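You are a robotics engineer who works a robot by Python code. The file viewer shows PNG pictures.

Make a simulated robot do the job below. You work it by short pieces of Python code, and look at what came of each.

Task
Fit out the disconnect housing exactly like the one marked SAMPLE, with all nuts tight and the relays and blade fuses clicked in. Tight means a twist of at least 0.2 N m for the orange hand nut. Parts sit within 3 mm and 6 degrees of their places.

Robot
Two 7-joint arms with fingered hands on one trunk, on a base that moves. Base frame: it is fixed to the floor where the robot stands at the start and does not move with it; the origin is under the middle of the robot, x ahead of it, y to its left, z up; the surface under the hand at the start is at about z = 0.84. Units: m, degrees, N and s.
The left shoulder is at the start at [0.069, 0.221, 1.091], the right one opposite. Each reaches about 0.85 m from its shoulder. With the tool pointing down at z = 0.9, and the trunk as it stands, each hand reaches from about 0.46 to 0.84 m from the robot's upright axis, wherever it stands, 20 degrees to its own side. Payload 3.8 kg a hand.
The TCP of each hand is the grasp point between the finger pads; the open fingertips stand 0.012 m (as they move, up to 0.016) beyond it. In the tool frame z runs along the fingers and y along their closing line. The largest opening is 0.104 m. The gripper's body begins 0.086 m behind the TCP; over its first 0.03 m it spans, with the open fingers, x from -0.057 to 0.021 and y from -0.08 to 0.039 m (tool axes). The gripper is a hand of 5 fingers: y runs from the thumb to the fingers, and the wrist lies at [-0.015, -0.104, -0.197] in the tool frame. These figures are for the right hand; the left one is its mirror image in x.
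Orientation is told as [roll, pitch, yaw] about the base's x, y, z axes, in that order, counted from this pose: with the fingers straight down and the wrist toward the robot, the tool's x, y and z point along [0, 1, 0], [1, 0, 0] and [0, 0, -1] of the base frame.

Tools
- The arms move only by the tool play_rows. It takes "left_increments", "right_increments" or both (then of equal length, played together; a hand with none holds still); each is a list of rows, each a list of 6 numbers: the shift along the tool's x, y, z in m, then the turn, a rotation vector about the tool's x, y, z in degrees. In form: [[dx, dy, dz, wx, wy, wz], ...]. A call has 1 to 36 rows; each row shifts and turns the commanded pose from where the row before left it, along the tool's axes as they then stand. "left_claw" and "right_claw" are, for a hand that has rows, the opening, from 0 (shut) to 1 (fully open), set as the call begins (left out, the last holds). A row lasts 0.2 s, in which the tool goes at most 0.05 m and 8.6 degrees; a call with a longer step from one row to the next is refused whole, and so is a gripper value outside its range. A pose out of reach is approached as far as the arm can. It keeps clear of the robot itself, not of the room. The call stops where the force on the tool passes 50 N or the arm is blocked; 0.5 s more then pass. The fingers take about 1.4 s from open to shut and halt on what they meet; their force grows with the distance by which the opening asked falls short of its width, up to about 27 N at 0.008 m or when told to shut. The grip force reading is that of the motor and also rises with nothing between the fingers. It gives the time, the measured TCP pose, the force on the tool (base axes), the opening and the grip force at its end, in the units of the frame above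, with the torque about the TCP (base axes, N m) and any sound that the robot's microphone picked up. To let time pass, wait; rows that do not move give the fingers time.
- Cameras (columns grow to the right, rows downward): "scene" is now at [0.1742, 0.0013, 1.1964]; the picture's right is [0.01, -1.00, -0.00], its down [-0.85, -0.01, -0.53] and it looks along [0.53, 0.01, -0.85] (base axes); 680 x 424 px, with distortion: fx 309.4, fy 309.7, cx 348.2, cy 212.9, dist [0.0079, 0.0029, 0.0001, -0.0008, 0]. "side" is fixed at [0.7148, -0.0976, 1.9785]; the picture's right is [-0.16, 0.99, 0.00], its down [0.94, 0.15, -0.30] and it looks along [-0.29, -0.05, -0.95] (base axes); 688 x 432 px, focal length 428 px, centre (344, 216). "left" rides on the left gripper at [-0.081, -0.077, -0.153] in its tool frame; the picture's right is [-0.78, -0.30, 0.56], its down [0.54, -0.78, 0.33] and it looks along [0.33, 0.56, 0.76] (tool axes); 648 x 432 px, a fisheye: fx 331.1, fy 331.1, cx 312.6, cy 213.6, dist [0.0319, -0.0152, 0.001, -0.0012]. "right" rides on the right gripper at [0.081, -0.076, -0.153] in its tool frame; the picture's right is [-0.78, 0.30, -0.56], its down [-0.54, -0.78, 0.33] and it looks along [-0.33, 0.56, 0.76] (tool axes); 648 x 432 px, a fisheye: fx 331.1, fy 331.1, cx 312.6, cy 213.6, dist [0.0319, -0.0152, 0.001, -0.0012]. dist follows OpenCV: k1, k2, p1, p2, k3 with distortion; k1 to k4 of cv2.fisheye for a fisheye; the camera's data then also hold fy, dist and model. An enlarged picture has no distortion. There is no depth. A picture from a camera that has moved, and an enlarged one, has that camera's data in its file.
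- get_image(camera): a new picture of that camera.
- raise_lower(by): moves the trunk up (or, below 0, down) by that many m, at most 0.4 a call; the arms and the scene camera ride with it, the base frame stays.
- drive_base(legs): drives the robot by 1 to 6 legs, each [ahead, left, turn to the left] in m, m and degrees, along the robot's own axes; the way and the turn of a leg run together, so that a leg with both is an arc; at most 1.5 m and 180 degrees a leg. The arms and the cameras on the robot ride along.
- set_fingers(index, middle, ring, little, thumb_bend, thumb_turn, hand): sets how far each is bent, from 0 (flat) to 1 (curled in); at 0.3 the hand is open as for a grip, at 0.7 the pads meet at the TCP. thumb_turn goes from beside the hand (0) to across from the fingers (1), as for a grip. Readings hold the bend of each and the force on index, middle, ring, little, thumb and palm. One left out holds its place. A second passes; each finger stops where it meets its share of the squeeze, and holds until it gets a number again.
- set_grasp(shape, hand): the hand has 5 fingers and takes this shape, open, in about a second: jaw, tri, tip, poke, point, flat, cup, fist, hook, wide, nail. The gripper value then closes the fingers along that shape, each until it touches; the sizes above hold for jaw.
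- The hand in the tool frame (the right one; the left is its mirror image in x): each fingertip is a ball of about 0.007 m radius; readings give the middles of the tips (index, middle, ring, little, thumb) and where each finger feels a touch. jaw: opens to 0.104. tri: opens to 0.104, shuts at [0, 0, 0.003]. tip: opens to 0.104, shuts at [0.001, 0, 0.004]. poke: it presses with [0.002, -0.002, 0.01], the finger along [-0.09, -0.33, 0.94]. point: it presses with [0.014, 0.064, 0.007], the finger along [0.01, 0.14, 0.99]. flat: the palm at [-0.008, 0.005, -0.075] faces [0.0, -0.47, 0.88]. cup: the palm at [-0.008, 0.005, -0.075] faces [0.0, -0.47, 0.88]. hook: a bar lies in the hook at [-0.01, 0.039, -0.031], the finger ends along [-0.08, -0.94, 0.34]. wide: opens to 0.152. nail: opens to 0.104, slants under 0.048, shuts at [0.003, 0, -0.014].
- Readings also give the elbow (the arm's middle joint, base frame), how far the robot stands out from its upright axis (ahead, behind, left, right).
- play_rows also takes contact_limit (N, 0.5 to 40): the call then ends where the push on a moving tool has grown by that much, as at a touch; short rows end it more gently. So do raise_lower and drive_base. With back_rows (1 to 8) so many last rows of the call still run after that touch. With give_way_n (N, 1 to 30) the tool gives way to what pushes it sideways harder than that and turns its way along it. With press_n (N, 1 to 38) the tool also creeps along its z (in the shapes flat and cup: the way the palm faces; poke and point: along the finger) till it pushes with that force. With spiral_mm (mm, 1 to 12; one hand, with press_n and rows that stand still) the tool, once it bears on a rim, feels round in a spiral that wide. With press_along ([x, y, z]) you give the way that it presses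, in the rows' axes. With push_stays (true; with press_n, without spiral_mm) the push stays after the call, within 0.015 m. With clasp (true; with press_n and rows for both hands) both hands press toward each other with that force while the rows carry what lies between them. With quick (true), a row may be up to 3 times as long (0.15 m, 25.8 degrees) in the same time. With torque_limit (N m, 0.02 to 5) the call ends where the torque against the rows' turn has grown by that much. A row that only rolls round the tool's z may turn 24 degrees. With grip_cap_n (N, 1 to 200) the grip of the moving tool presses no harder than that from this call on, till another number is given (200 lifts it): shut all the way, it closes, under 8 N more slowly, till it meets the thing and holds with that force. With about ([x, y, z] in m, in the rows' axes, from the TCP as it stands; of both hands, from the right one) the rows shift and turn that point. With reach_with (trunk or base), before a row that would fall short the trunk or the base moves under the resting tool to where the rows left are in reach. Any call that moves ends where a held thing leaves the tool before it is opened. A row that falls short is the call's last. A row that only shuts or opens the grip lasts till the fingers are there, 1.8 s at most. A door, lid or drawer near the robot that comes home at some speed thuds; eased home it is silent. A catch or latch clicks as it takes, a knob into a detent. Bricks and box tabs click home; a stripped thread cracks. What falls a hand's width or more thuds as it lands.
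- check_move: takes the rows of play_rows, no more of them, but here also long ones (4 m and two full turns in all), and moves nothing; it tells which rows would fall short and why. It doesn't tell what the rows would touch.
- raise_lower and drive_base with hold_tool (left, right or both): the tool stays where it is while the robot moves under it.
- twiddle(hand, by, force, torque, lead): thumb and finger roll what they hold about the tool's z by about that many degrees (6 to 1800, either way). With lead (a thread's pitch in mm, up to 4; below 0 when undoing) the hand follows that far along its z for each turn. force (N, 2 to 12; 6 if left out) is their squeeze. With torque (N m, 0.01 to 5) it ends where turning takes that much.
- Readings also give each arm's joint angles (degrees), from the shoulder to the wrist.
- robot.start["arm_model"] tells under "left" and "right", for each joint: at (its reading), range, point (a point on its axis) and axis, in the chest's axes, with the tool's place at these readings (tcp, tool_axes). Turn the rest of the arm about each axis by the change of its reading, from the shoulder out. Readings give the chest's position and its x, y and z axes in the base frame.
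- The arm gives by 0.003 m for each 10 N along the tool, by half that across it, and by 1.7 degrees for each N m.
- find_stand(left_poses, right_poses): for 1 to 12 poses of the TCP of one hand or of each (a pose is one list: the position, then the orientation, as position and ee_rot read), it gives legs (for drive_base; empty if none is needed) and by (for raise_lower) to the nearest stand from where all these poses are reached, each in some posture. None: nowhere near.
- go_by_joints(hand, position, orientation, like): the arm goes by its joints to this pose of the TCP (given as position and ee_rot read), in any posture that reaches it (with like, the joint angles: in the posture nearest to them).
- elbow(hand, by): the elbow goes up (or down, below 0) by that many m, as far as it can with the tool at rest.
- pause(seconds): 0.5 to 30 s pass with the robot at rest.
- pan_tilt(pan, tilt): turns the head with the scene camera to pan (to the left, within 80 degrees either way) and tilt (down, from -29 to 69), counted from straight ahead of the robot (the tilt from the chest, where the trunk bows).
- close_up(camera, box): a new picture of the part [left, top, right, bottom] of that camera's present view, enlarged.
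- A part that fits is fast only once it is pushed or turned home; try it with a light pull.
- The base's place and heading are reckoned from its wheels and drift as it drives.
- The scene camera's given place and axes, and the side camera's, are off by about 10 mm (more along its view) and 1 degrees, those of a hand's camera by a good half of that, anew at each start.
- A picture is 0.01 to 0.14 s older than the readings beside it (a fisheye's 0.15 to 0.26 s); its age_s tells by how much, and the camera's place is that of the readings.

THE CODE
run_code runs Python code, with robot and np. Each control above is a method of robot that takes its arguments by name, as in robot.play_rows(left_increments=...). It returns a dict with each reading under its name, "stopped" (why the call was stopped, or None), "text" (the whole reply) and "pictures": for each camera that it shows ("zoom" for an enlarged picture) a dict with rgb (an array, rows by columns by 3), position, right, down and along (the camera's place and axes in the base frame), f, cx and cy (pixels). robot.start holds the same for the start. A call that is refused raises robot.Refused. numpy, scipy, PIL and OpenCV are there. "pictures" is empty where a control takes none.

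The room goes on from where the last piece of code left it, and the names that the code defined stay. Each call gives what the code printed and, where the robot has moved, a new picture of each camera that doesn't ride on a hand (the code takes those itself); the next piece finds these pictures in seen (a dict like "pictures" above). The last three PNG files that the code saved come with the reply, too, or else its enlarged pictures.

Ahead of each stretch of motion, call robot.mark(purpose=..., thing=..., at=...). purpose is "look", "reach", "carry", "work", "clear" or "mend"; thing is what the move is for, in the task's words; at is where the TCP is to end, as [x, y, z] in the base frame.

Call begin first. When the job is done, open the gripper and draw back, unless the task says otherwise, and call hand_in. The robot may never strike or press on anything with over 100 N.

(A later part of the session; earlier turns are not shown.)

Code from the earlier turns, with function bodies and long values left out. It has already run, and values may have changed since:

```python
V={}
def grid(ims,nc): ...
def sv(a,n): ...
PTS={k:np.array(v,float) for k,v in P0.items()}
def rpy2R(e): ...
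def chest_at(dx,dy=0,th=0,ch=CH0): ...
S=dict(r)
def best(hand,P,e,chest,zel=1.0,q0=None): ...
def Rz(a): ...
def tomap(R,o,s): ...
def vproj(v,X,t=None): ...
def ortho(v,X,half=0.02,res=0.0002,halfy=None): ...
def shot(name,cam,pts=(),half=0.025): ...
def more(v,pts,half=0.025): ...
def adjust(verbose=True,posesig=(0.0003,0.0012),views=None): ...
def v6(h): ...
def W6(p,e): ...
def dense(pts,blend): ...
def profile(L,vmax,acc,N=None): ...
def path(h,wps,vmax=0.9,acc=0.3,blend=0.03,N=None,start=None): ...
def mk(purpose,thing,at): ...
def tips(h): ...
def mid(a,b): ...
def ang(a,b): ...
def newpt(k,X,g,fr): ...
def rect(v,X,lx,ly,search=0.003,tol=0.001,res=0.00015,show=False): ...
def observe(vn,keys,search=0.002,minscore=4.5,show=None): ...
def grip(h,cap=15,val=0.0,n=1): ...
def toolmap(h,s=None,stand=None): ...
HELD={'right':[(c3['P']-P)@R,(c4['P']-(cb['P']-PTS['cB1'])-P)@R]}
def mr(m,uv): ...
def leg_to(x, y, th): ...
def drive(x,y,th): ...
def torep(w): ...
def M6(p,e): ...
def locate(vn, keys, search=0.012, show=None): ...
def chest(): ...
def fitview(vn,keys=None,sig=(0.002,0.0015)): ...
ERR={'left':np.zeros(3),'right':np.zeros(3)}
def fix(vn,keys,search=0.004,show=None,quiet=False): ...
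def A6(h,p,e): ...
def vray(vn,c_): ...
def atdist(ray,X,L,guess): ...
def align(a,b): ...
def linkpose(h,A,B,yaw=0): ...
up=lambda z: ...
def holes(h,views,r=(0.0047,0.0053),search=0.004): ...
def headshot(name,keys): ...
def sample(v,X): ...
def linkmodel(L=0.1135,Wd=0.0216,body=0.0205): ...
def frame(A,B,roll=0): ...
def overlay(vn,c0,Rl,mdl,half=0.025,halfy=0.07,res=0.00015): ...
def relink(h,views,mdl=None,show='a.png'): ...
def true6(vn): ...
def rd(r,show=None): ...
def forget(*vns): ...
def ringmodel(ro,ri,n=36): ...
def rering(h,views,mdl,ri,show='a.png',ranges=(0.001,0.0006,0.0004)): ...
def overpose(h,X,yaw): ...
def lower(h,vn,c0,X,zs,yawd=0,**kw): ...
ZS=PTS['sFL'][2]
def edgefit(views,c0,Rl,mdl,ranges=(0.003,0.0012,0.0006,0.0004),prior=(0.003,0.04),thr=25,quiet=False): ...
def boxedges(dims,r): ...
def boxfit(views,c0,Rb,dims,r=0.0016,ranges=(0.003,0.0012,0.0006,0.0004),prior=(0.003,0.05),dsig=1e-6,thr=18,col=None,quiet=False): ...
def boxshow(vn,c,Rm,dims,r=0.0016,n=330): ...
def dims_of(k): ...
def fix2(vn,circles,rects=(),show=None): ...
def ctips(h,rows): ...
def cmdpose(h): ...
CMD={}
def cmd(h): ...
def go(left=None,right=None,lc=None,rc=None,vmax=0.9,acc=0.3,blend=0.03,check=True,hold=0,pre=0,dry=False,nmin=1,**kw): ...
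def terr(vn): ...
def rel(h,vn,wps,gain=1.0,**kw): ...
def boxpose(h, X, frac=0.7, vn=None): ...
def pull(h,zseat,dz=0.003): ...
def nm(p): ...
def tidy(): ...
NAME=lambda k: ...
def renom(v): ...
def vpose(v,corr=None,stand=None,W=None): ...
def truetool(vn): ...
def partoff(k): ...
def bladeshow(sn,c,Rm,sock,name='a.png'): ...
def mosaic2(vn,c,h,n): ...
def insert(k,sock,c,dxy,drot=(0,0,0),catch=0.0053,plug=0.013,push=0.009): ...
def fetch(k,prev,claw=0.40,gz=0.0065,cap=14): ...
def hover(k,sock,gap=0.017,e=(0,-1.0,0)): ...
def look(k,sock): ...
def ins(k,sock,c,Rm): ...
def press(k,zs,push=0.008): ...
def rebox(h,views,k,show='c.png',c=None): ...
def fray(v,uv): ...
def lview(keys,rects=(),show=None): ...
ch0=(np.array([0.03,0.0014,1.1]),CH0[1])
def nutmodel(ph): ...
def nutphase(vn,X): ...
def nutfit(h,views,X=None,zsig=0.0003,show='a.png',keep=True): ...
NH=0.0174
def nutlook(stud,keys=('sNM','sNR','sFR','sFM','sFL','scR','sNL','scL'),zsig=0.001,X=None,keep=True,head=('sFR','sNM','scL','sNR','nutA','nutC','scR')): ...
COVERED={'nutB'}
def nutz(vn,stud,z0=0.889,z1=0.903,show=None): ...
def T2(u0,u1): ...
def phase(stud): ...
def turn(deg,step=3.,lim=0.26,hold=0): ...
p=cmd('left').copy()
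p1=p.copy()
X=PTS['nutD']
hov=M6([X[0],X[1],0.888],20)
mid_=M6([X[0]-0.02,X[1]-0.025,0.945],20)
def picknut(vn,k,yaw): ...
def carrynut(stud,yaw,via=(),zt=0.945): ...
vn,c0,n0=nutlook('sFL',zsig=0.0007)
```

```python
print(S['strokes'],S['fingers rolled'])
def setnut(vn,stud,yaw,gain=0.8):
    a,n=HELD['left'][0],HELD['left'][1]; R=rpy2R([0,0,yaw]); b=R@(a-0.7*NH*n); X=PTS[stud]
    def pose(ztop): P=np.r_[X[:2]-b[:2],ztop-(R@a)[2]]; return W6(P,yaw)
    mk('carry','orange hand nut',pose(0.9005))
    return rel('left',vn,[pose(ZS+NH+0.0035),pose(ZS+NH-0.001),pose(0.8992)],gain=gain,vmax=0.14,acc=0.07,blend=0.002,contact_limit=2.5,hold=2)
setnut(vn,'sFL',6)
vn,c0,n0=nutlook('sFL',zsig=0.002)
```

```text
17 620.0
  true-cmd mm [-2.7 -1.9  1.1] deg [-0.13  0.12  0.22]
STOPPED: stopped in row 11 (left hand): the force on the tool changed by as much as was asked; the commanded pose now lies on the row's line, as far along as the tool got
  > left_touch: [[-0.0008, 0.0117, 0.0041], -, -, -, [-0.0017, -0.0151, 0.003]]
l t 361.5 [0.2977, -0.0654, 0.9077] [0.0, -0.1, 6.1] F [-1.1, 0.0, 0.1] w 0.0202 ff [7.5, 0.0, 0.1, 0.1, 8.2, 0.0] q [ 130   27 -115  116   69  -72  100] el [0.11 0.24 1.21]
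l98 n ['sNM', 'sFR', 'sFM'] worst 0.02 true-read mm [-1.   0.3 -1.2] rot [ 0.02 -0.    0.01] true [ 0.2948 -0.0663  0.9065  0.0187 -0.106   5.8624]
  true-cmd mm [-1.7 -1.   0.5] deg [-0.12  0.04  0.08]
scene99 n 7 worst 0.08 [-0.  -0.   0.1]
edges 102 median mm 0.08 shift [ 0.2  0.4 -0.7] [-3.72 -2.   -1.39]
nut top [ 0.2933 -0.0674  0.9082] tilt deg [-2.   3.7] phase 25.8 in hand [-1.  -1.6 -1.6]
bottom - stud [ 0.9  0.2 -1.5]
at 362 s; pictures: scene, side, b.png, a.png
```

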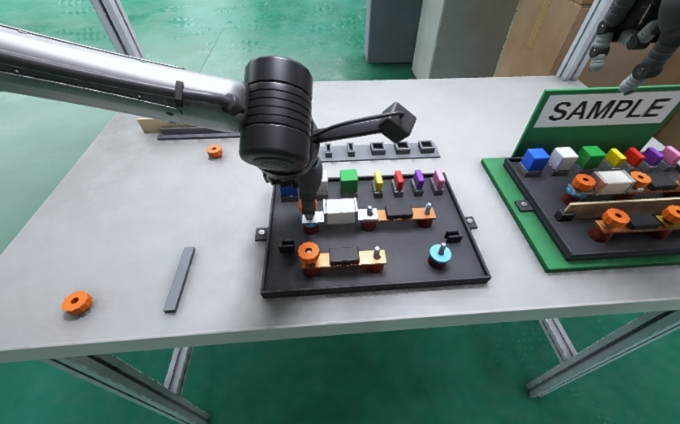

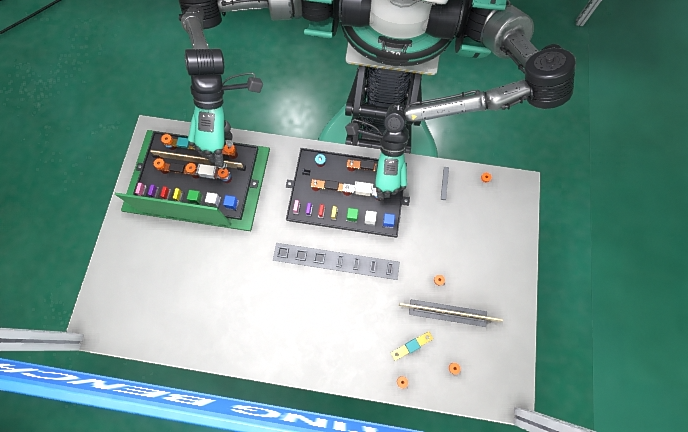

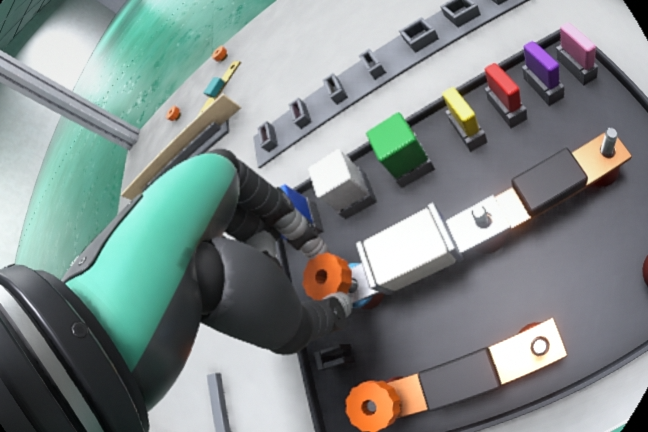

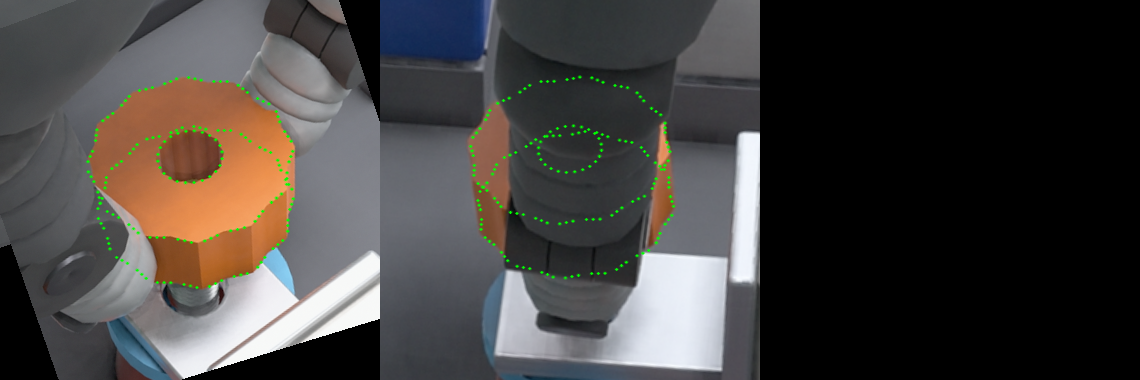

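```python
p=cmd('left').copy(); a=p.copy(); a[:3]+=[-0.0005,-0.0009,-0.0003]; b=a.copy(); b[2]-=0.0093
mk('carry','orange hand nut',b)
go(left=[a,b],vmax=0.08,acc=0.04,blend=0.0005,contact_limit=3.5,hold=2)
vn,c0,n0=nutlook('sFL',zsig=0.002,keep=False)
```

```text
> left_mean force: [-2.17, -1.78, 1.11]
  > left_touch: [[0.0002, 0.0117, 0.0034], -, -, -, [-0.0019, -0.0155, 0.0019]]
l t 363.1 [0.2973, -0.0656, 0.8975] [0.0, -0.1, 6.1] F [-0.5, -2.2, 1.2] w 0.0193 ff [7.2, 0.0, 0.0, 0.0, 8.6, 0.1] q [ 129   27 -116  116   68  -71  101] el [0.11 0.24 1.21]
l100 n ['sNM', 'sFR', 'sFM'] worst 0.05 true-read mm [-1.1 -0.4  0.3] rot [-0.04 -0.01  0.01] true [ 0.2943 -0.0672  0.8978 -0.0403 -0.1016  5.8626]
  true-cmd mm [-1.7 -1.   1.4] deg [-0.18  0.04  0.08]
scene101 n 7 worst 0.08 [-0.  -0.1  0.1]
edges 110 median mm 0.09 shift [-0.3 -0.3  0.6] [ 0.49 -0.39 -0.07]
nut top [ 0.2927 -0.0689  0.9   ] tilt deg [-0.4 -0.5] phase 25.7 in hand [-1.5 -1.8 -2.3]
bottom - stud [-0.2  0.  -9.7]
at 363 s; pictures: scene, side, b.png, a.png
```

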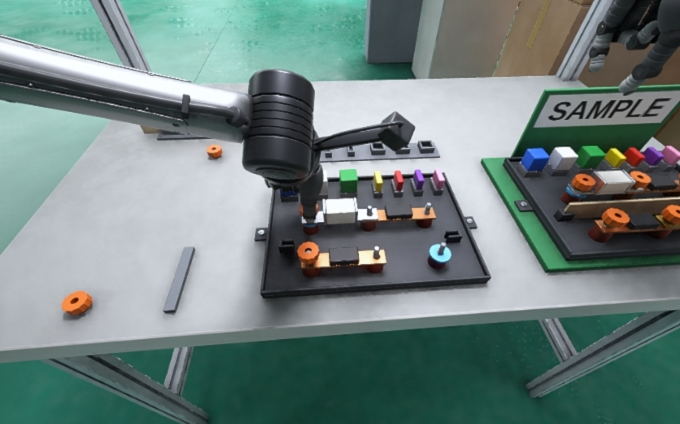

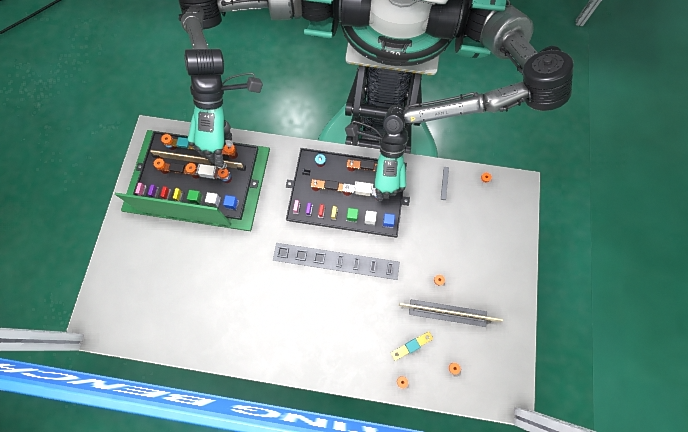

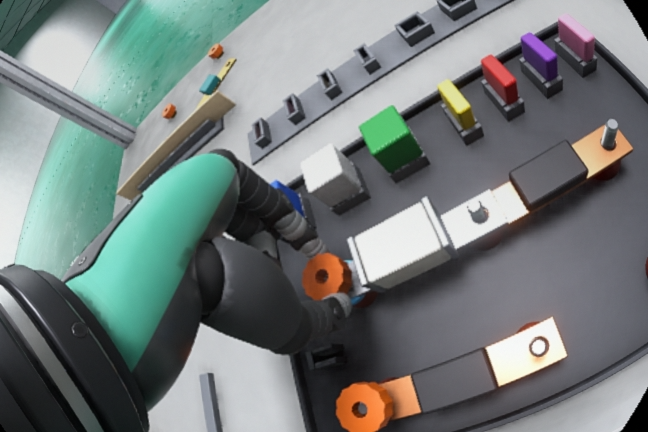

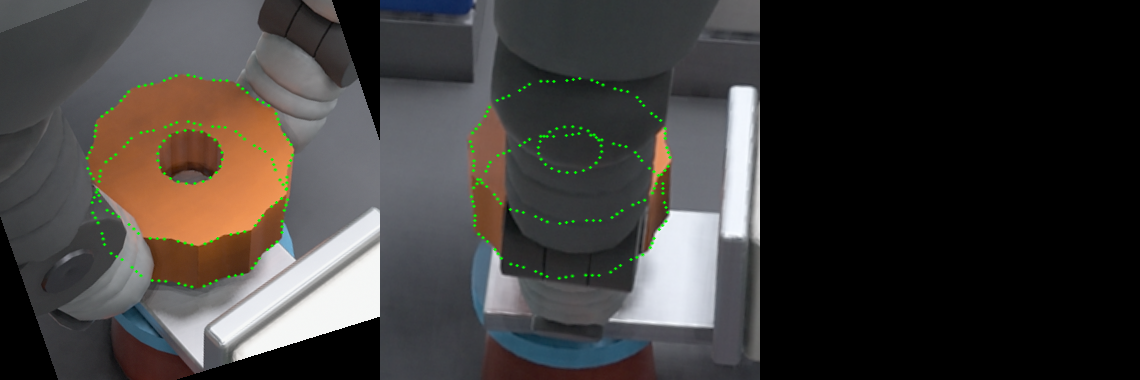

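```python
def spin(by=810,lead=1.7,dxy=None):
    p=cmd('left').copy(); mk('work','orange hand nut',p[:3]-up(by/360*lead/1000))
    if dxy is not None:
        p[:2]+=dxy; go(left=[p],check=False)
    r=robot.twiddle(hand='left',by=by,force=6,lead=lead); rd(r,['left']); return r
COVERED|={'sFL','iFL'}
spin(800,1.7,[-0.0013,-0.0014])
print(phase('sFL'), ERR['left'])
```

```text
> left_touch: [[0.0, 0.0114, 0.0041], -, -, -, [-0.0015, -0.0147, 0.0037]]
l t 363.5 [0.2969, -0.0659, 0.8976] [0.0, -0.1, 6.1] F [-0.6, -1.6, 0.5] w 0.0188 ff [8.1, 0.0, 0.1, 0.0, 8.0, 0.0] q [ 129   27 -116  116   68  -72  101] el [0.11 0.24 1.21]
  > fingers rolled: 799.0
  > strokes: 24
l t 411.2 [0.2963, -0.0666, 0.895] [0.1, -0.1, 6.1] F [-0.4, 0.9, 0.3] w 0.0278 ff [0.0, 0.0, 0.0, 0.0, 0.1, 0.1] q [ 128   26 -116  116   67  -72  101] el [0.12 0.24 1.2 ]
l102 n ['sNM', 'sFR', 'sFM'] worst 0.04 true-read mm [-1.  -0.   0.6] rot [-0.05  0.07 -0.  ] true [ 0.2934 -0.0678  0.8956  0.0529 -0.022   5.8493]
l102 sFL nut top 0.8962 phase 27 score 50.1
phase 25.8
(np.float64(0.8961999999999998), np.float64(25.844091836808936)) [-0.001  -0.      0.0006]
at 411 s; pictures: scene, side, a.png
```

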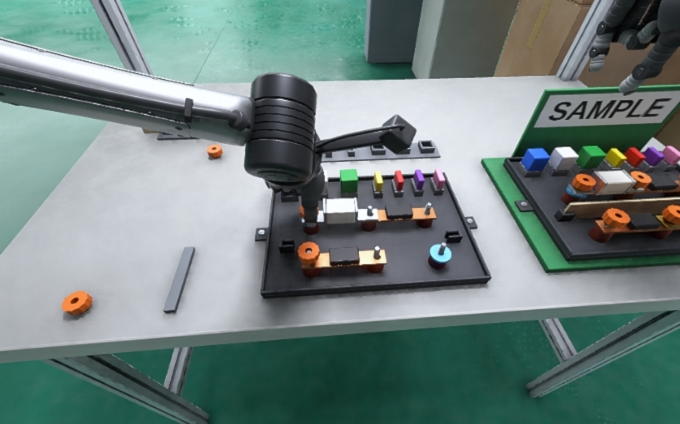

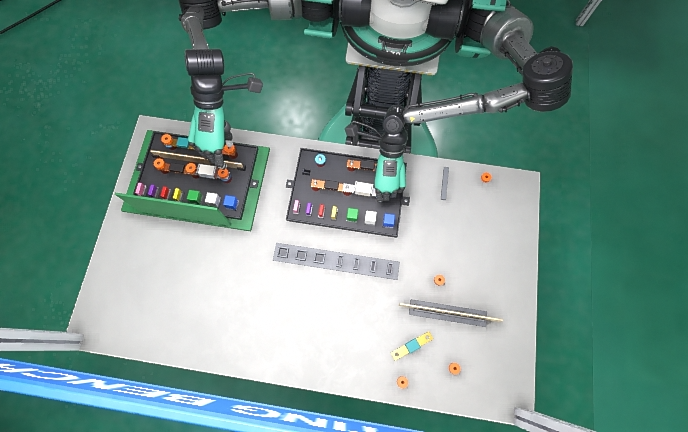

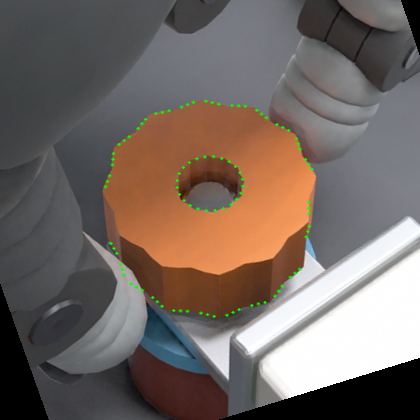

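```python
def firm(d=(0,0,0)):
    p=cmd('left').copy(); p[:3]+=d; mk('work','orange hand nut',p)
    rows=path('left',[p],start=cmd('left')) if np.linalg.norm(d)>0 else []
    r=robot.play_rows(left_increments=rows+[[0.]*6]*3,left_claw=0.0,grip_cap_n=200); rd(r,['left']); CMD[(S['t'],'left')]=p; print('T0',S['left_ft_torque'],S['left_gripper_force'])
firm([0.0002,-0.0009,-0.0009])
turn(32.5,2.5,lim=0.28)
print(phase('sFL'))
```

```text
> left_mean force: [0.66, 1.12, 0.38]
  > left_touch: [[-0.0005, 0.0107, 0.004], -, -, -, [0.0001, -0.0146, 0.0034]]
l t 412.5 [0.2968, -0.0682, 0.8949] [0.1, -0.1, 6.2] F [1.4, 1.6, 0.6] w 0.0135 ff [27.8, 0.0, 0.1, 0.0, 26.4, 0.1] q [ 128   26 -116  116   67  -72  101] el [0.12 0.24 1.2 ]
T0 [0.0, 0.02, 0.05] 27.0
  > left_touch: [[-0.0005, 0.011, 0.0039], -, -, -, [-0.0015, -0.0148, 0.0026]]
l t 416.8 [0.2966, -0.0685, 0.8947] [0.3, -0.2, -26.2] F [-1.0, 2.7, 2.4] w 0.0134 ff [28.4, 0.0, 0.1, 0.1, 29.7, 0.0] q [ 128   36 -118  118   68  -50   66] el [0.1  0.28 1.19]
T [-0.02, 0.04, 0.23] [[0.0006, 0.015, 0.0049], [-0.0015, -0.0189, 0.003]]
l103 n ['sNM', 'sNR', 'sFR', 'sFM', 'scL'] worst 0.13 true-read mm [-0.3  1.4  0.6] rot [ 0.09  0.01 -0.13] true [  0.2945  -0.0683   0.8953   0.3759  -0.1495 -26.5834]
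l103 sFL nut top 0.8964 phase 3 score 41.9
phase 0.6
(np.float64(0.8963999999999998), np.float64(0.552743583728131))
at 417 s; pictures: scene, side, a.png
```

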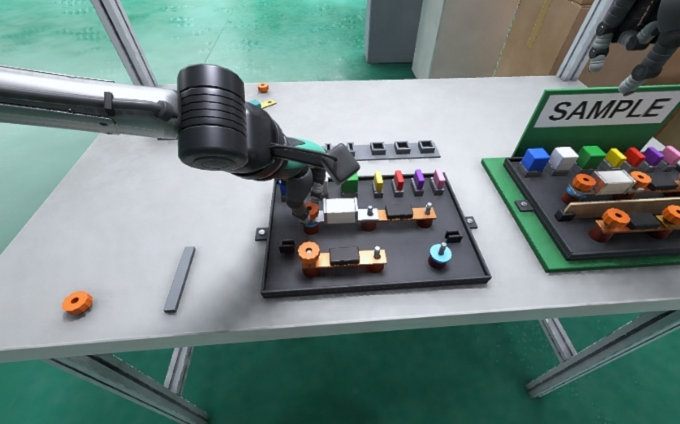

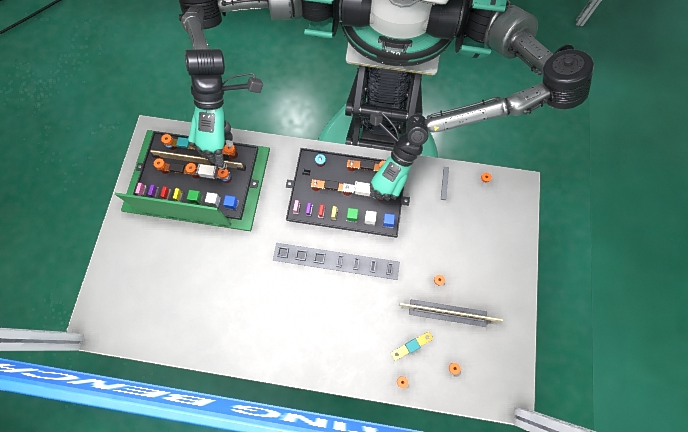

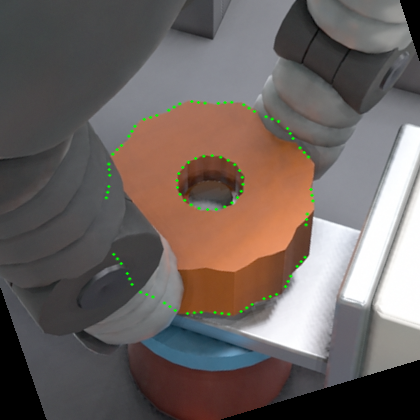

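```python
turn(12.5,2.5,lim=0.07)
print(phase('sFL'))
```

```text
STOPPED: stopped in row 5 (left hand): the torque grew by the amount asked; the commanded pose is now the measured one
  > left_touch: [[-0.0001, 0.0118, 0.0043], -, -, -, [-0.0008, -0.0151, 0.0031]]
l t 418.5 [0.2966, -0.0685, 0.8947] [0.3, 0.2, -37.9] F [-2.0, 0.3, 1.0] w 0.0133 ff [29.3, 0.0, 0.0, 0.0, 29.8, 0.0] q [ 127   39 -117  116   75  -44   48] el [0.09 0.3  1.19]
T [-0.01, -0.05, 0.29] [[0.0006, 0.015, 0.0049], [-0.0015, -0.0189, 0.003]]
l104 n ['sNM', 'sNR', 'sFR', 'sFM', 'scL'] worst 0.04 true-read mm [-0.3  1.3  0.6] rot [-0.01  0.02  0.14] true [  0.2945  -0.0684   0.8953   0.2792   0.21   -38.0118]
l104 sFL nut top 0.8958 phase 21 score 44.0
phase 20.4
(np.float64(0.8957999999999998), np.float64(20.42196711296893))
at 418 s; pictures: scene, side, a.png
```

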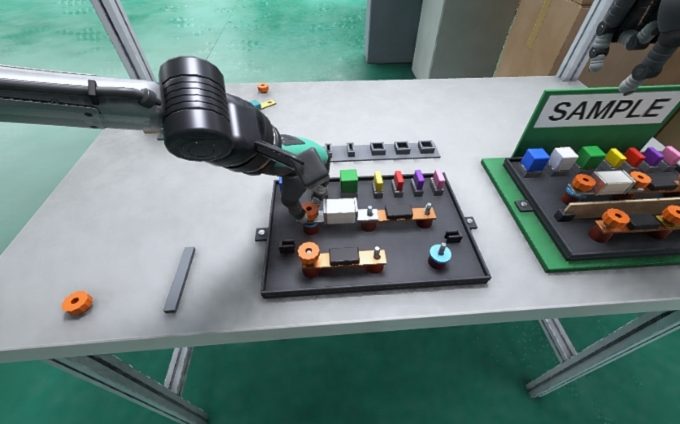

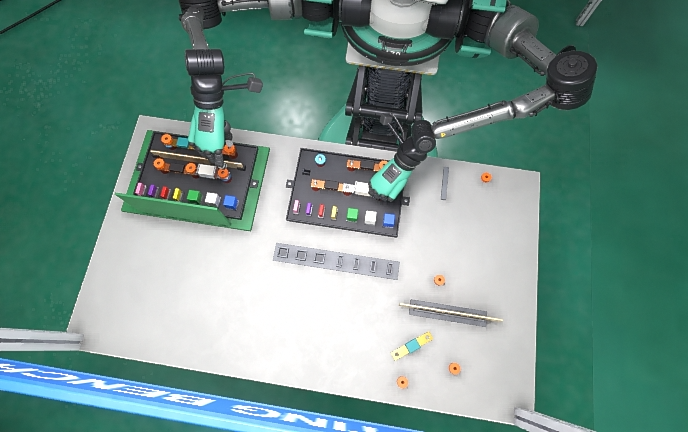

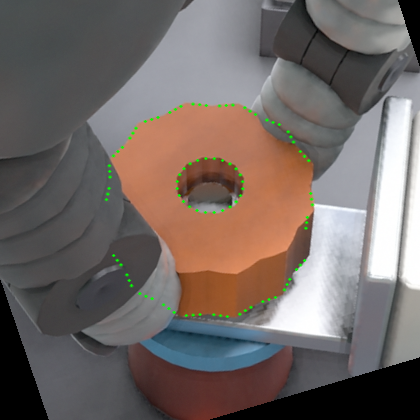

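```python
vn='l104'
X=PTS['sFL']+np.array([0.01,-0.015,0])
more(V[vn],[X],0.03); m=mosaic2(vn,X,0.03,500)
sn=nm('scene'); shot(sn,'scene',[X],0.03); m2=mosaic2(sn,X,0.03,500)
dn=nm('side'); shot(dn,'side',[X],0.03); m3=mosaic2(dn,X,0.03,500)
sv(grid([m['rgb'],m2['rgb'],m3['rgb']],3),'a.png')
```

```text
at 418 s; pictures: a.png
```

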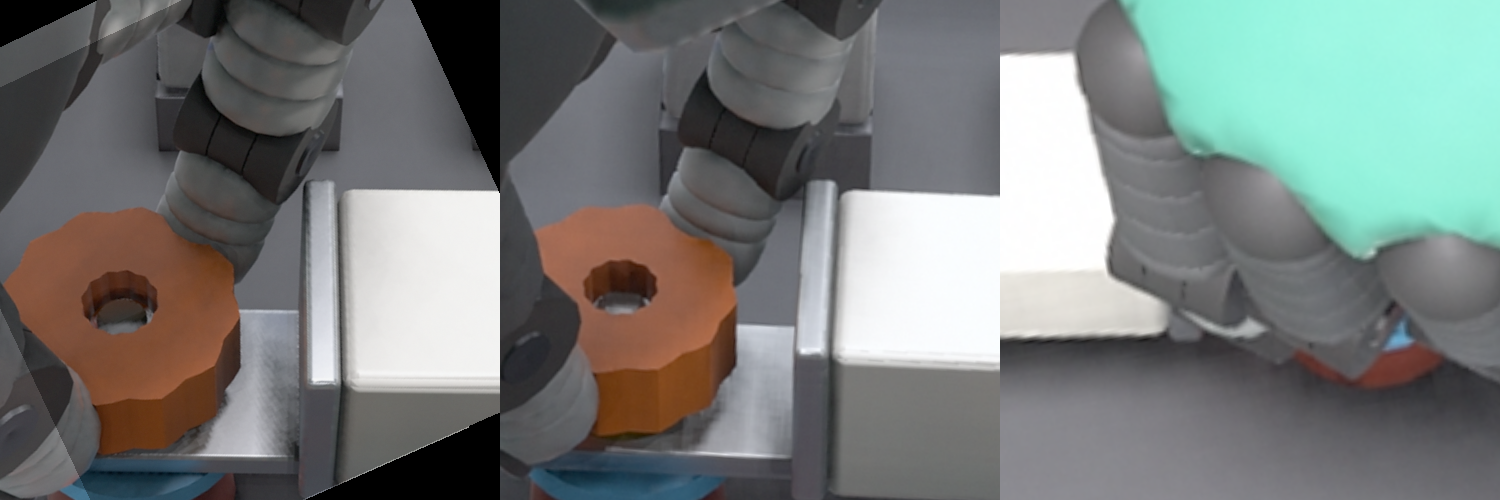

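```python
import time
t0=time.time()
teal=(PTS['t1']+PTS['t2'])/2; teal[2]=0.855
jobs={'nutE':[(PTS['nutE'],y) for y in(-30,0,20)],'nutF':[(PTS['nutF'],y) for y in(-30,-10,10)],'teal':[(teal,36.6)],
 'tealP':[(np.array([0.2179,-0.2035,0.885]),0)],'divP':[(np.array([0.2555,-0.1586,0.88]),0)],'FM':[(PTS['sFM'],0)],'FR':[(PTS['sFR'],0)],'NM':[(PTS['sNM'],y) for y in(-20,-45)],'NR':[(PTS['sNR'],y) for y in(-20,-45)]}
for st in [(-0.06,-0.04,-20),(-0.09,-0.01,-25),(-0.11,-0.02,-30),(-0.12,-0.02,-40),(-0.09,-0.05,-20),(-0.09,-0.08,-10),(-0.12,0.0,-45),(-0.10,-0.04,-35)]:
    ch=chest_at(*st,ch=ch0); print(st,{k:[int(best('left',P,y,ch)[1]) for P,y in v] for k,v in jobs.items()})
print(time.time()-t0)
```

```text
(-0.06, -0.04, -20) {'nutE': [49, 46, 37], 'nutF': [35, 45, 44], 'teal': [24], 'tealP': [18], 'divP': [9], 'FM': [12], 'FR': [-60], 'NM': [1, -47], 'NR': [20, 14]}
(-0.09, -0.01, -25) {'nutE': [50, 47, 37], 'nutF': [16, 34, 34], 'teal': [24], 'tealP': [22], 'divP': [14], 'FM': [16], 'FR': [-46], 'NM': [5, 0], 'NR': [24, 18]}
(-0.11, -0.02, -30) {'nutE': [50, 48, 40], 'nutF': [-7, 31, 32], 'teal': [24], 'tealP': [16], 'divP': [9], 'FM': [12], 'FR': [24], 'NM': [1, -46], 'NR': [19, 13]}
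(-0.12, -0.02, -40) {'nutE': [45, 46, 39], 'nutF': [31, 44, 45], 'teal': [22], 'tealP': [9], 'divP': [2], 'FM': [4], 'FR': [22], 'NM': [-74, -136], 'NR': [12, 6]}
(-0.09, -0.05, -20) {'nutE': [44, 48, 40], 'nutF': [-32, 19, 21], 'teal': [24], 'tealP': [16], 'divP': [9], 'FM': [12], 'FR': [-34], 'NM': [1, -41], 'NR': [19, 13]}
(-0.09, -0.08, -10) {'nutE': [-13, 40, 41], 'nutF': [-120, -80, -75], 'teal': [29], 'tealP': [16], 'divP': [10], 'FM': [14], 'FR': [24], 'NM': [1, -15], 'NR': [19, 15]}
(-0.12, 0.0, -45) {'nutE': [45, 46, 38], 'nutF': [39, 49, 45], 'teal': [20], 'tealP': [10], 'divP': [2], 'FM': [4], 'FR': [22], 'NM': [-73, -140], 'NR': [12, 6]}
(-0.1, -0.04, -35) {'nutE': [46, 46, 38], 'nutF': [38, 49, 45], 'teal': [22], 'tealP': [8], 'divP': [1], 'FM': [3], 'FR': [21], 'NM': [-87, -152], 'NR': [11, 5]}
36.47558522224426
at 418 s; pictures: none, as the robot has not moved
```

```python
ch=chest_at(-0.09,0.015,-25,ch=ch0); print({k:[int(best('left',P,y,ch)[1]) for P,y in jobs[k]] for k in('nutE','nutF','teal','FM')},[int(best('left',PTS['sFR'],y,ch)[1]) for y in(-10,-40)])
p=cmd('left').copy(); p1=p.copy(); p1[2]=0.925; p2=p.copy(); p2[:3]+=[0.015,0.03,0]; p2[2]=0.965; p2[5]=-10
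mk('clear','orange hand nut',p2)
go(left=[p1,p2],lc=0.31,pre=2,blend=0.015)
print(S['left_ft_torque'])
```

```text
{'nutE': [50, 45, 36], 'nutF': [9, 31, 29], 'teal': [24], 'FM': [21]} [0, 24]
l t 421.4 [0.3114, -0.0369, 0.9656] [0.0, 0.1, -10.0] F [1.1, 0.7, -0.4] w 0.0343 ff [0.0, 0.0, 0.0, 0.0, 0.1, 0.0] q [ 137   38 -114  117   78  -62   73] el [0.08 0.29 1.22]
[-0.01, -0.01, 0.01]
at 421 s; pictures: scene, side
```

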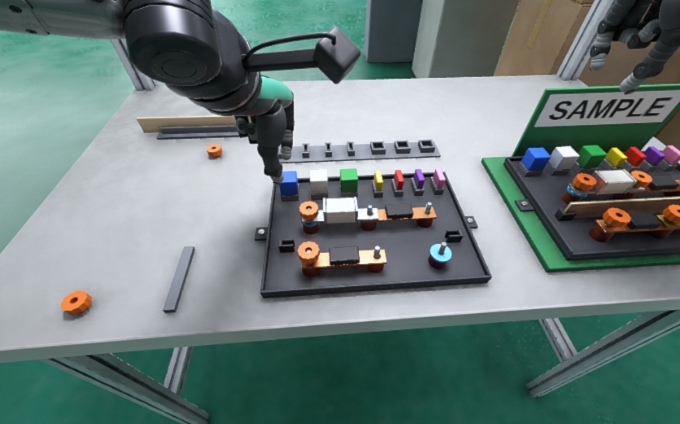

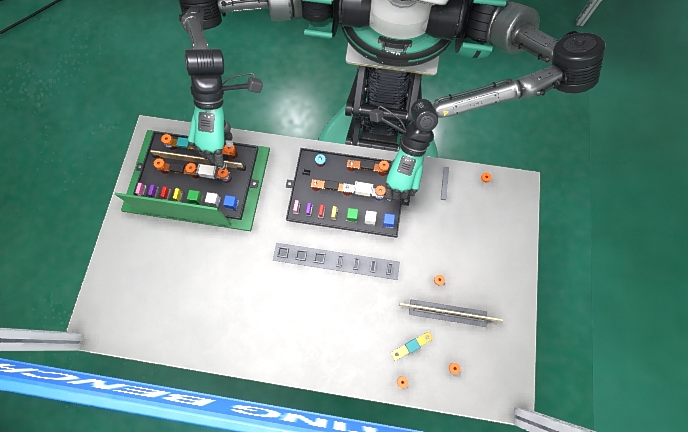

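```python
sB=nm('scene'); headshot(sB,['sFR','sFM','sNM','sNR','scL','scR','nutA','nutC'])
SL=np.array([0.2555,-0.035,0.858]); SR=np.array([0.2555,-0.283,0.858]); more(V[sB],[SL,SR,[0.5825,0.03,0.87],[0.5825,0.15,0.87],[0.5825,0.27,0.87]],0.03)
dB=nm('side'); shot(dB,'side',[SL,SR],0.03)
lB=lview(['sFR','sFM','sNM','sNR','scL','scR','nutC']); more(V[lB],[SL,SR],0.03)
sv(grid([mosaic2(v_,X,0.025,400)['rgb'] for X in(SL,SR) for v_ in(sB,dB,lB)],3),'a.png')
mk('reach','orange hand nut',PTS['nutE'])
drive(-0.085,0.012,-25)
sC=nm('scene'); shot(sC,'scene'); locate(sC,['sFR','sFM','sNM','sNR','scL','scR','nutA','nutC','nutE','nutF','t1','t2'],show='c.png')
```

```text
scene107 n 8 worst 0.07 [0.  0.  0.1]
l109 n ['sFM', 'sNM', 'scL', 'sFR', 'scR'] worst 0.17 true-read mm [-1.8 -1.1 -1.7] rot [ 0.11 -0.19 -0.71] true [  0.3079  -0.0392   0.9639   0.1461  -0.067  -10.9582]
leg [0.0998, 0.1261, -24.65]
423.5 [-0.0799, 0.0098, -24.2]
stand 3 [-1.3 -0.2] -0.41 n 11 res mm [0.  0.1 0.  0.1 0.  0.1 0.  0.  0.  0.1 0.  0.1 0.1 0.  0.1 0.1 0.  0.  0.  0.  0.2 0. ]
at 423 s; pictures: scene, side, b.png, a.png, c.png
```

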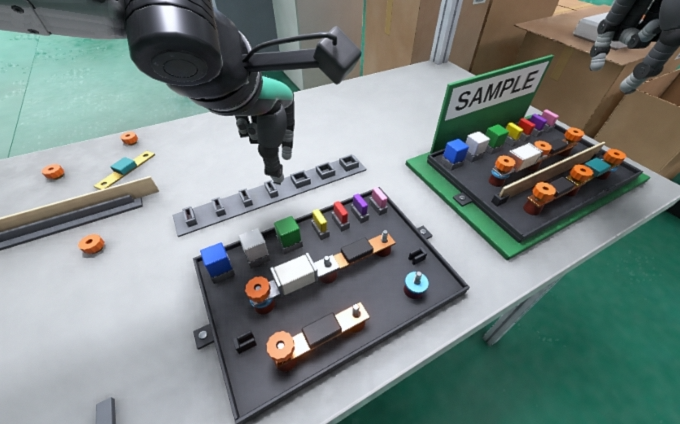

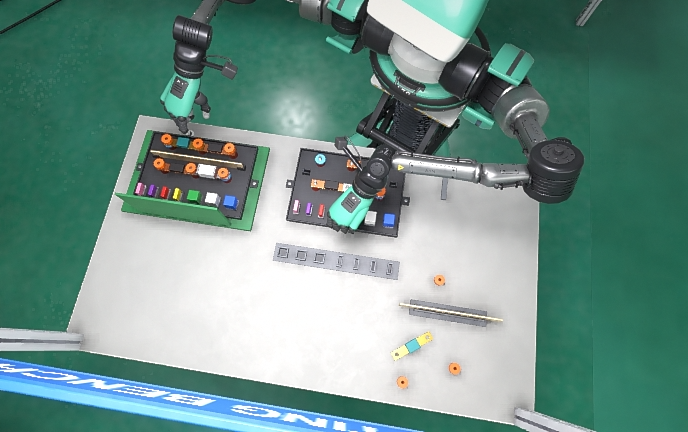

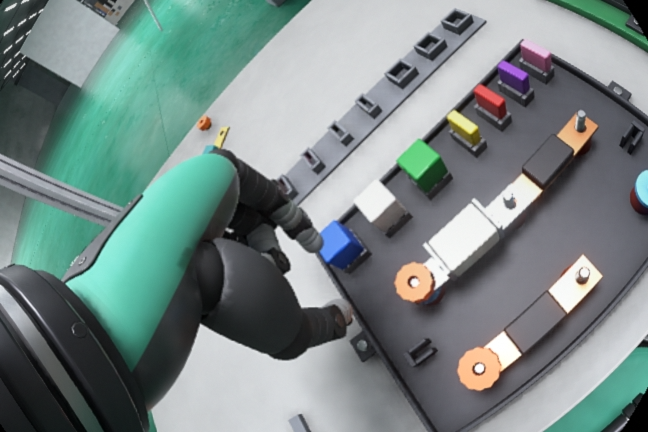

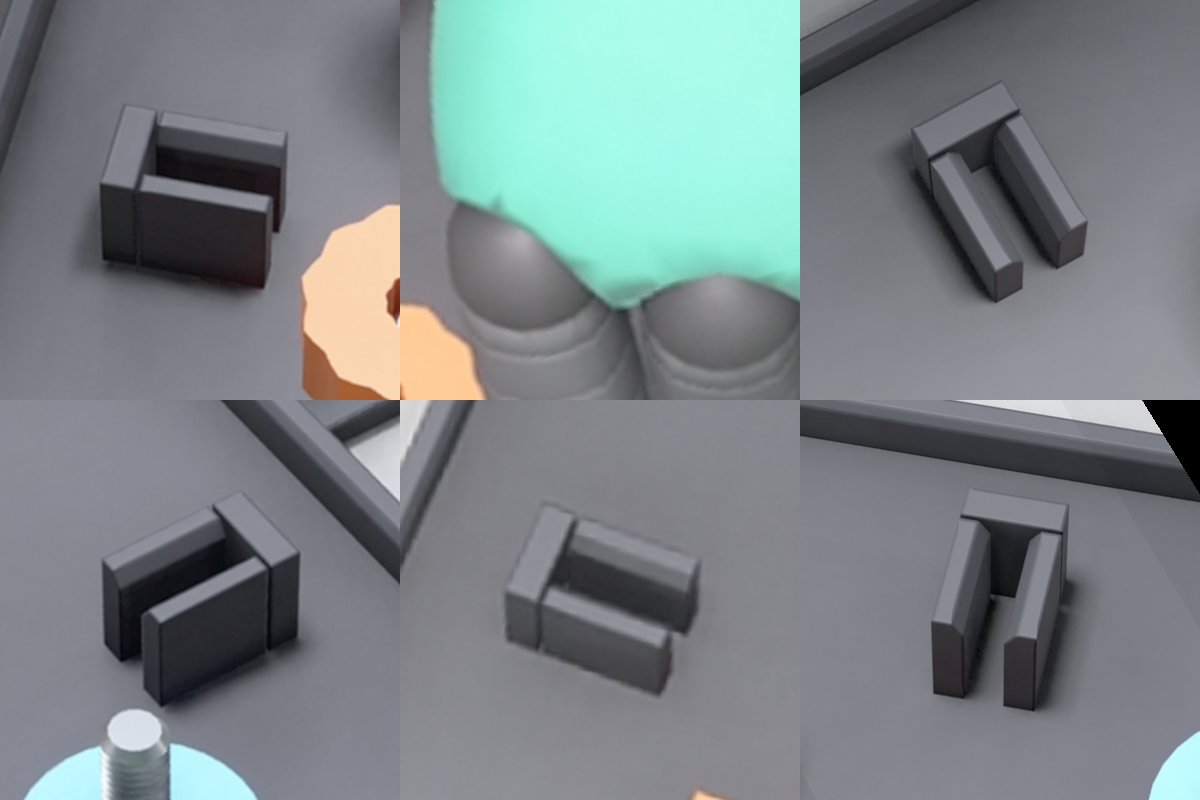

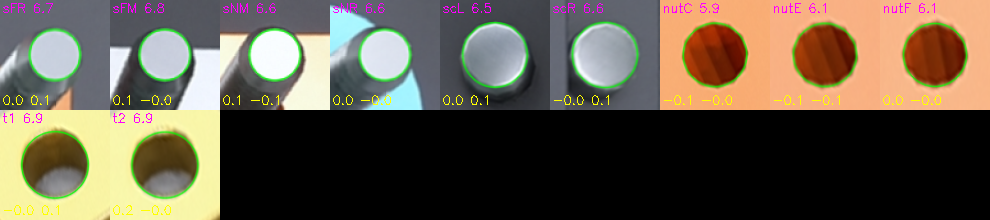

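```python
more(V[sC],[SL,SR,[0.5825,0.03,0.87],[0.5825,0.15,0.87],[0.5825,0.27,0.87]],0.03)
def hovernut(k,yaw,keys,via=(),zt=0.945,pre=0,back=(-0.02,-0.015)):
    X=PTS[k]; hov=M6([X[0],X[1],0.888],yaw); m=M6([X[0]+back[0],X[1]+back[1],zt],yaw)
    mk('reach','orange hand nut',hov)
    go(left=[*via,m,hov],lc=0.42,pre=pre,hold=2,blend=0.03)
    vn=lview([q for q in keys if q not in COVERED],show='a.png'); terr(vn); return vn
vn=hovernut('nutE',0,['nutE','nutF','t1','t2','nutC'])
```

```text
> left_mean force: [0.39, 0.28, 0.23]
l t 426.7 [0.717, 0.18, 0.8893] [-0.2, 0.1, 0.2] F [-0.3, -0.6, 0.4] w 0.0435 ff [0.0, 0.0, 0.0, 0.0, 0.0, 0.1] q [ 122   60 -121   72   80  -51   42] el [0.32 0.34 1.13]
l111 n ['nutE', 'nutF', 't1', 't2'] worst 0.07 true-read mm [-2.7  0.2  0.3] rot [ 0.09  0.1  -0.06] true [ 0.7143  0.1749  0.8896 -0.1133  0.1998 -0.2643]
  true-cmd mm [-1.7 -1.1  1.6] deg [-0.11  0.2  -0.26]
at 427 s; pictures: scene, side, a.png, b.png
```

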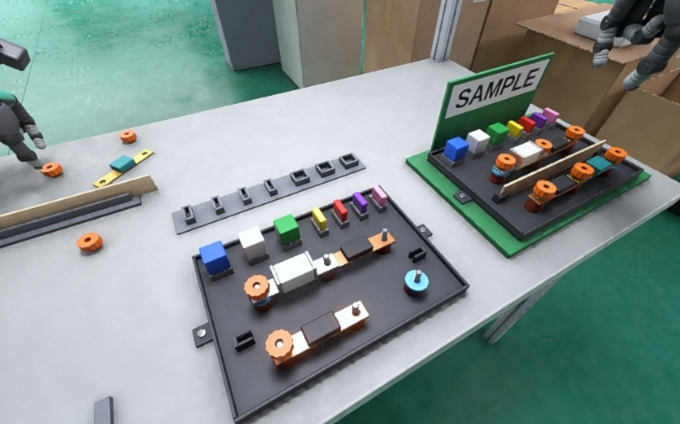

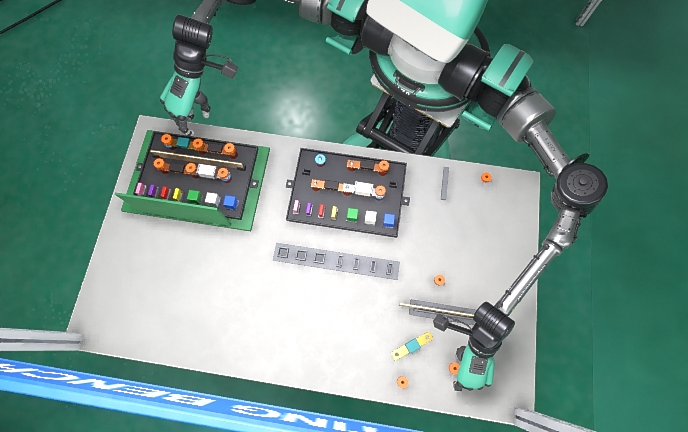

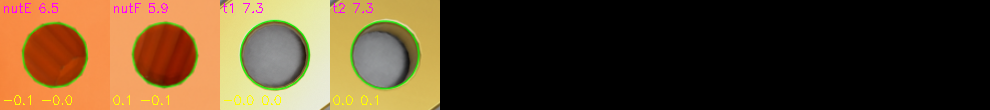

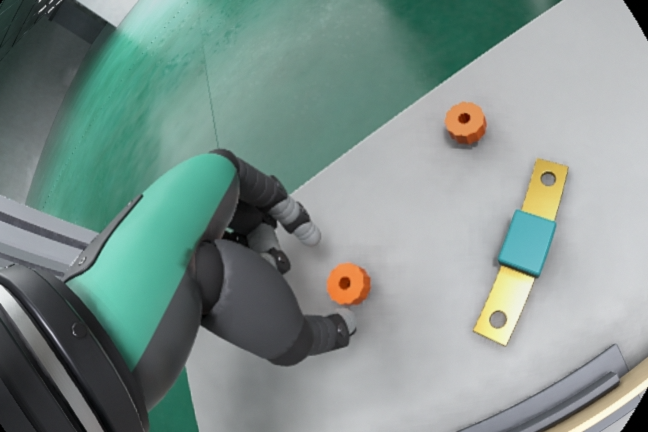

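```python
def picknut(vn,k,yaw,gain=0.55):
    X=PTS[k]; R=rpy2R([0,0,yaw]); P=np.array([X[0],X[1],0.8562])-R@np.array([0.0,-0.0004,0])
    mk('reach','orange hand nut',P)
    rel('left',vn,[W6(P+up(0.014),yaw),W6(P,yaw)],gain=gain,vmax=0.3,acc=0.15,blend=0.006)
    grip('left',8); COVERED.add(k); HELD['left']=[np.array([0.0003,-0.0007,-0.002])]
more(V[vn],['t1','t2',teal],0.03); VTEAL=[vn]
picknut(vn,'nutE',0)
p=cmd('left').copy(); p1=p.copy(); p1[2]=0.945
for y in (10,15,20,25):
    h=M6(PTS['sFM']+up(0.002),y); h1=h.copy(); h1[2]=0.945
    print(y,end=' '); go(left=[p1,h1,h],dry=True)
ch=chest_at(-0.081,0.01,-24.6,ch=ch0)
for y in (0,10,15,20,25): print(y,[np.round(a,2) for a in best('left',PTS['sFM'],y,ch,q0=np.array([125,15,-110,120,70,-85,120.]))])
```

```text
true-cmd mm [-1.7 -1.1  1.6] deg [-0.11  0.2  -0.26]
l t 427.8 [0.7173, 0.1818, 0.8553] [0.0, -0.1, 0.5] F [-0.1, 1.4, -0.2] w 0.0435 ff [0.0, 0.0, 0.0, 0.0, 0.1, 0.1] q [ 118   59 -123   70   79  -46   45] el [0.33 0.33 1.12]
  > left_mean force: [0.01, -0.07, 0.06]
  > left_touch: [[0.0016, 0.0129, 0.0034], -, -, -, [-0.0003, -0.0151, 0.0019]]
l t 429.5 [0.7173, 0.1818, 0.8557] [0.0, -0.2, 0.5] F [0.1, 0.3, 0.4] w 0.0255 ff [6.7, 0.1, 0.0, 0.0, 6.7, 0.1] q [ 118   60 -123   70   78  -46   45] el [0.32 0.33 1.13]
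[[-0.0002, 0.016, 0.0031], [0.0096, -0.0033, -0.0517], [0.0004, -0.0201, 0.0015]] 8.2
10 18 rows every row is in reach
left fingertips at the last pose, as now bent (base frame): [[0.311, -0.154, 0.891], [0.291, -0.148, 0.946], [0.283, -0.133, 0.954], [0.281, -0.123, 0.96], [0.276, -0.16, 0.892]]
15 18 rows every row is in reach
left fingertips at the last pose, as now bent (base frame): [[0.311, -0.152, 0.891], [0.29, -0.149, 0.946], [0.281, -0.135, 0.954], [0.278, -0.124, 0.96], [0.276, -0.162, 0.892]]
20 18 rows every row is in reach
left fingertips at the last pose, as now bent (base frame): [[0.31, -0.151, 0.891], [0.289, -0.149, 0.946], [0.279, -0.136, 0.954], [0.275, -0.126, 0.96], [0.277, -0.164, 0.892]]
25 18 rows every row is in reach
left fingertips at the last pose, as now bent (base frame): [[0.31, -0.15, 0.891], [0.289, -0.15, 0.946], [0.277, -0.138, 0.954], [0.273, -0.128, 0.96], [0.277, -0.165, 0.892]]
0 [array([ 127.61,   16.51, -109.47,  123.57,   75.57,  -90.41,  130.29]), np.float64(20.43), array([0.34, 0.13, 1.21])]
10 [array([ 131.55,   11.62, -112.19,  119.73,   83.39,  -90.38,  138.47]), np.float64(24.27), array([0.32, 0.1 , 1.23])]
15 [array([ 133.14,    9.37, -113.38,  117.68,   87.29,  -90.37,  142.06]), np.float64(24.63), array([0.32, 0.1 , 1.23])]
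20 [array([ 134.52,    7.25, -114.52,  115.56,   91.18,  -90.36,  145.36]), np.float64(24.64), array([0.31, 0.09, 1.24])]
25 [array([ 135.87,    5.19, -115.72,  113.4 ,   95.16,  -90.22,  148.4 ]), np.float64(23.6), array([0.3 , 0.08, 1.25])]
at 430 s; pictures: scene, side, 1706_zoom.png, 1707_zoom.png, 1708_zoom.png
```

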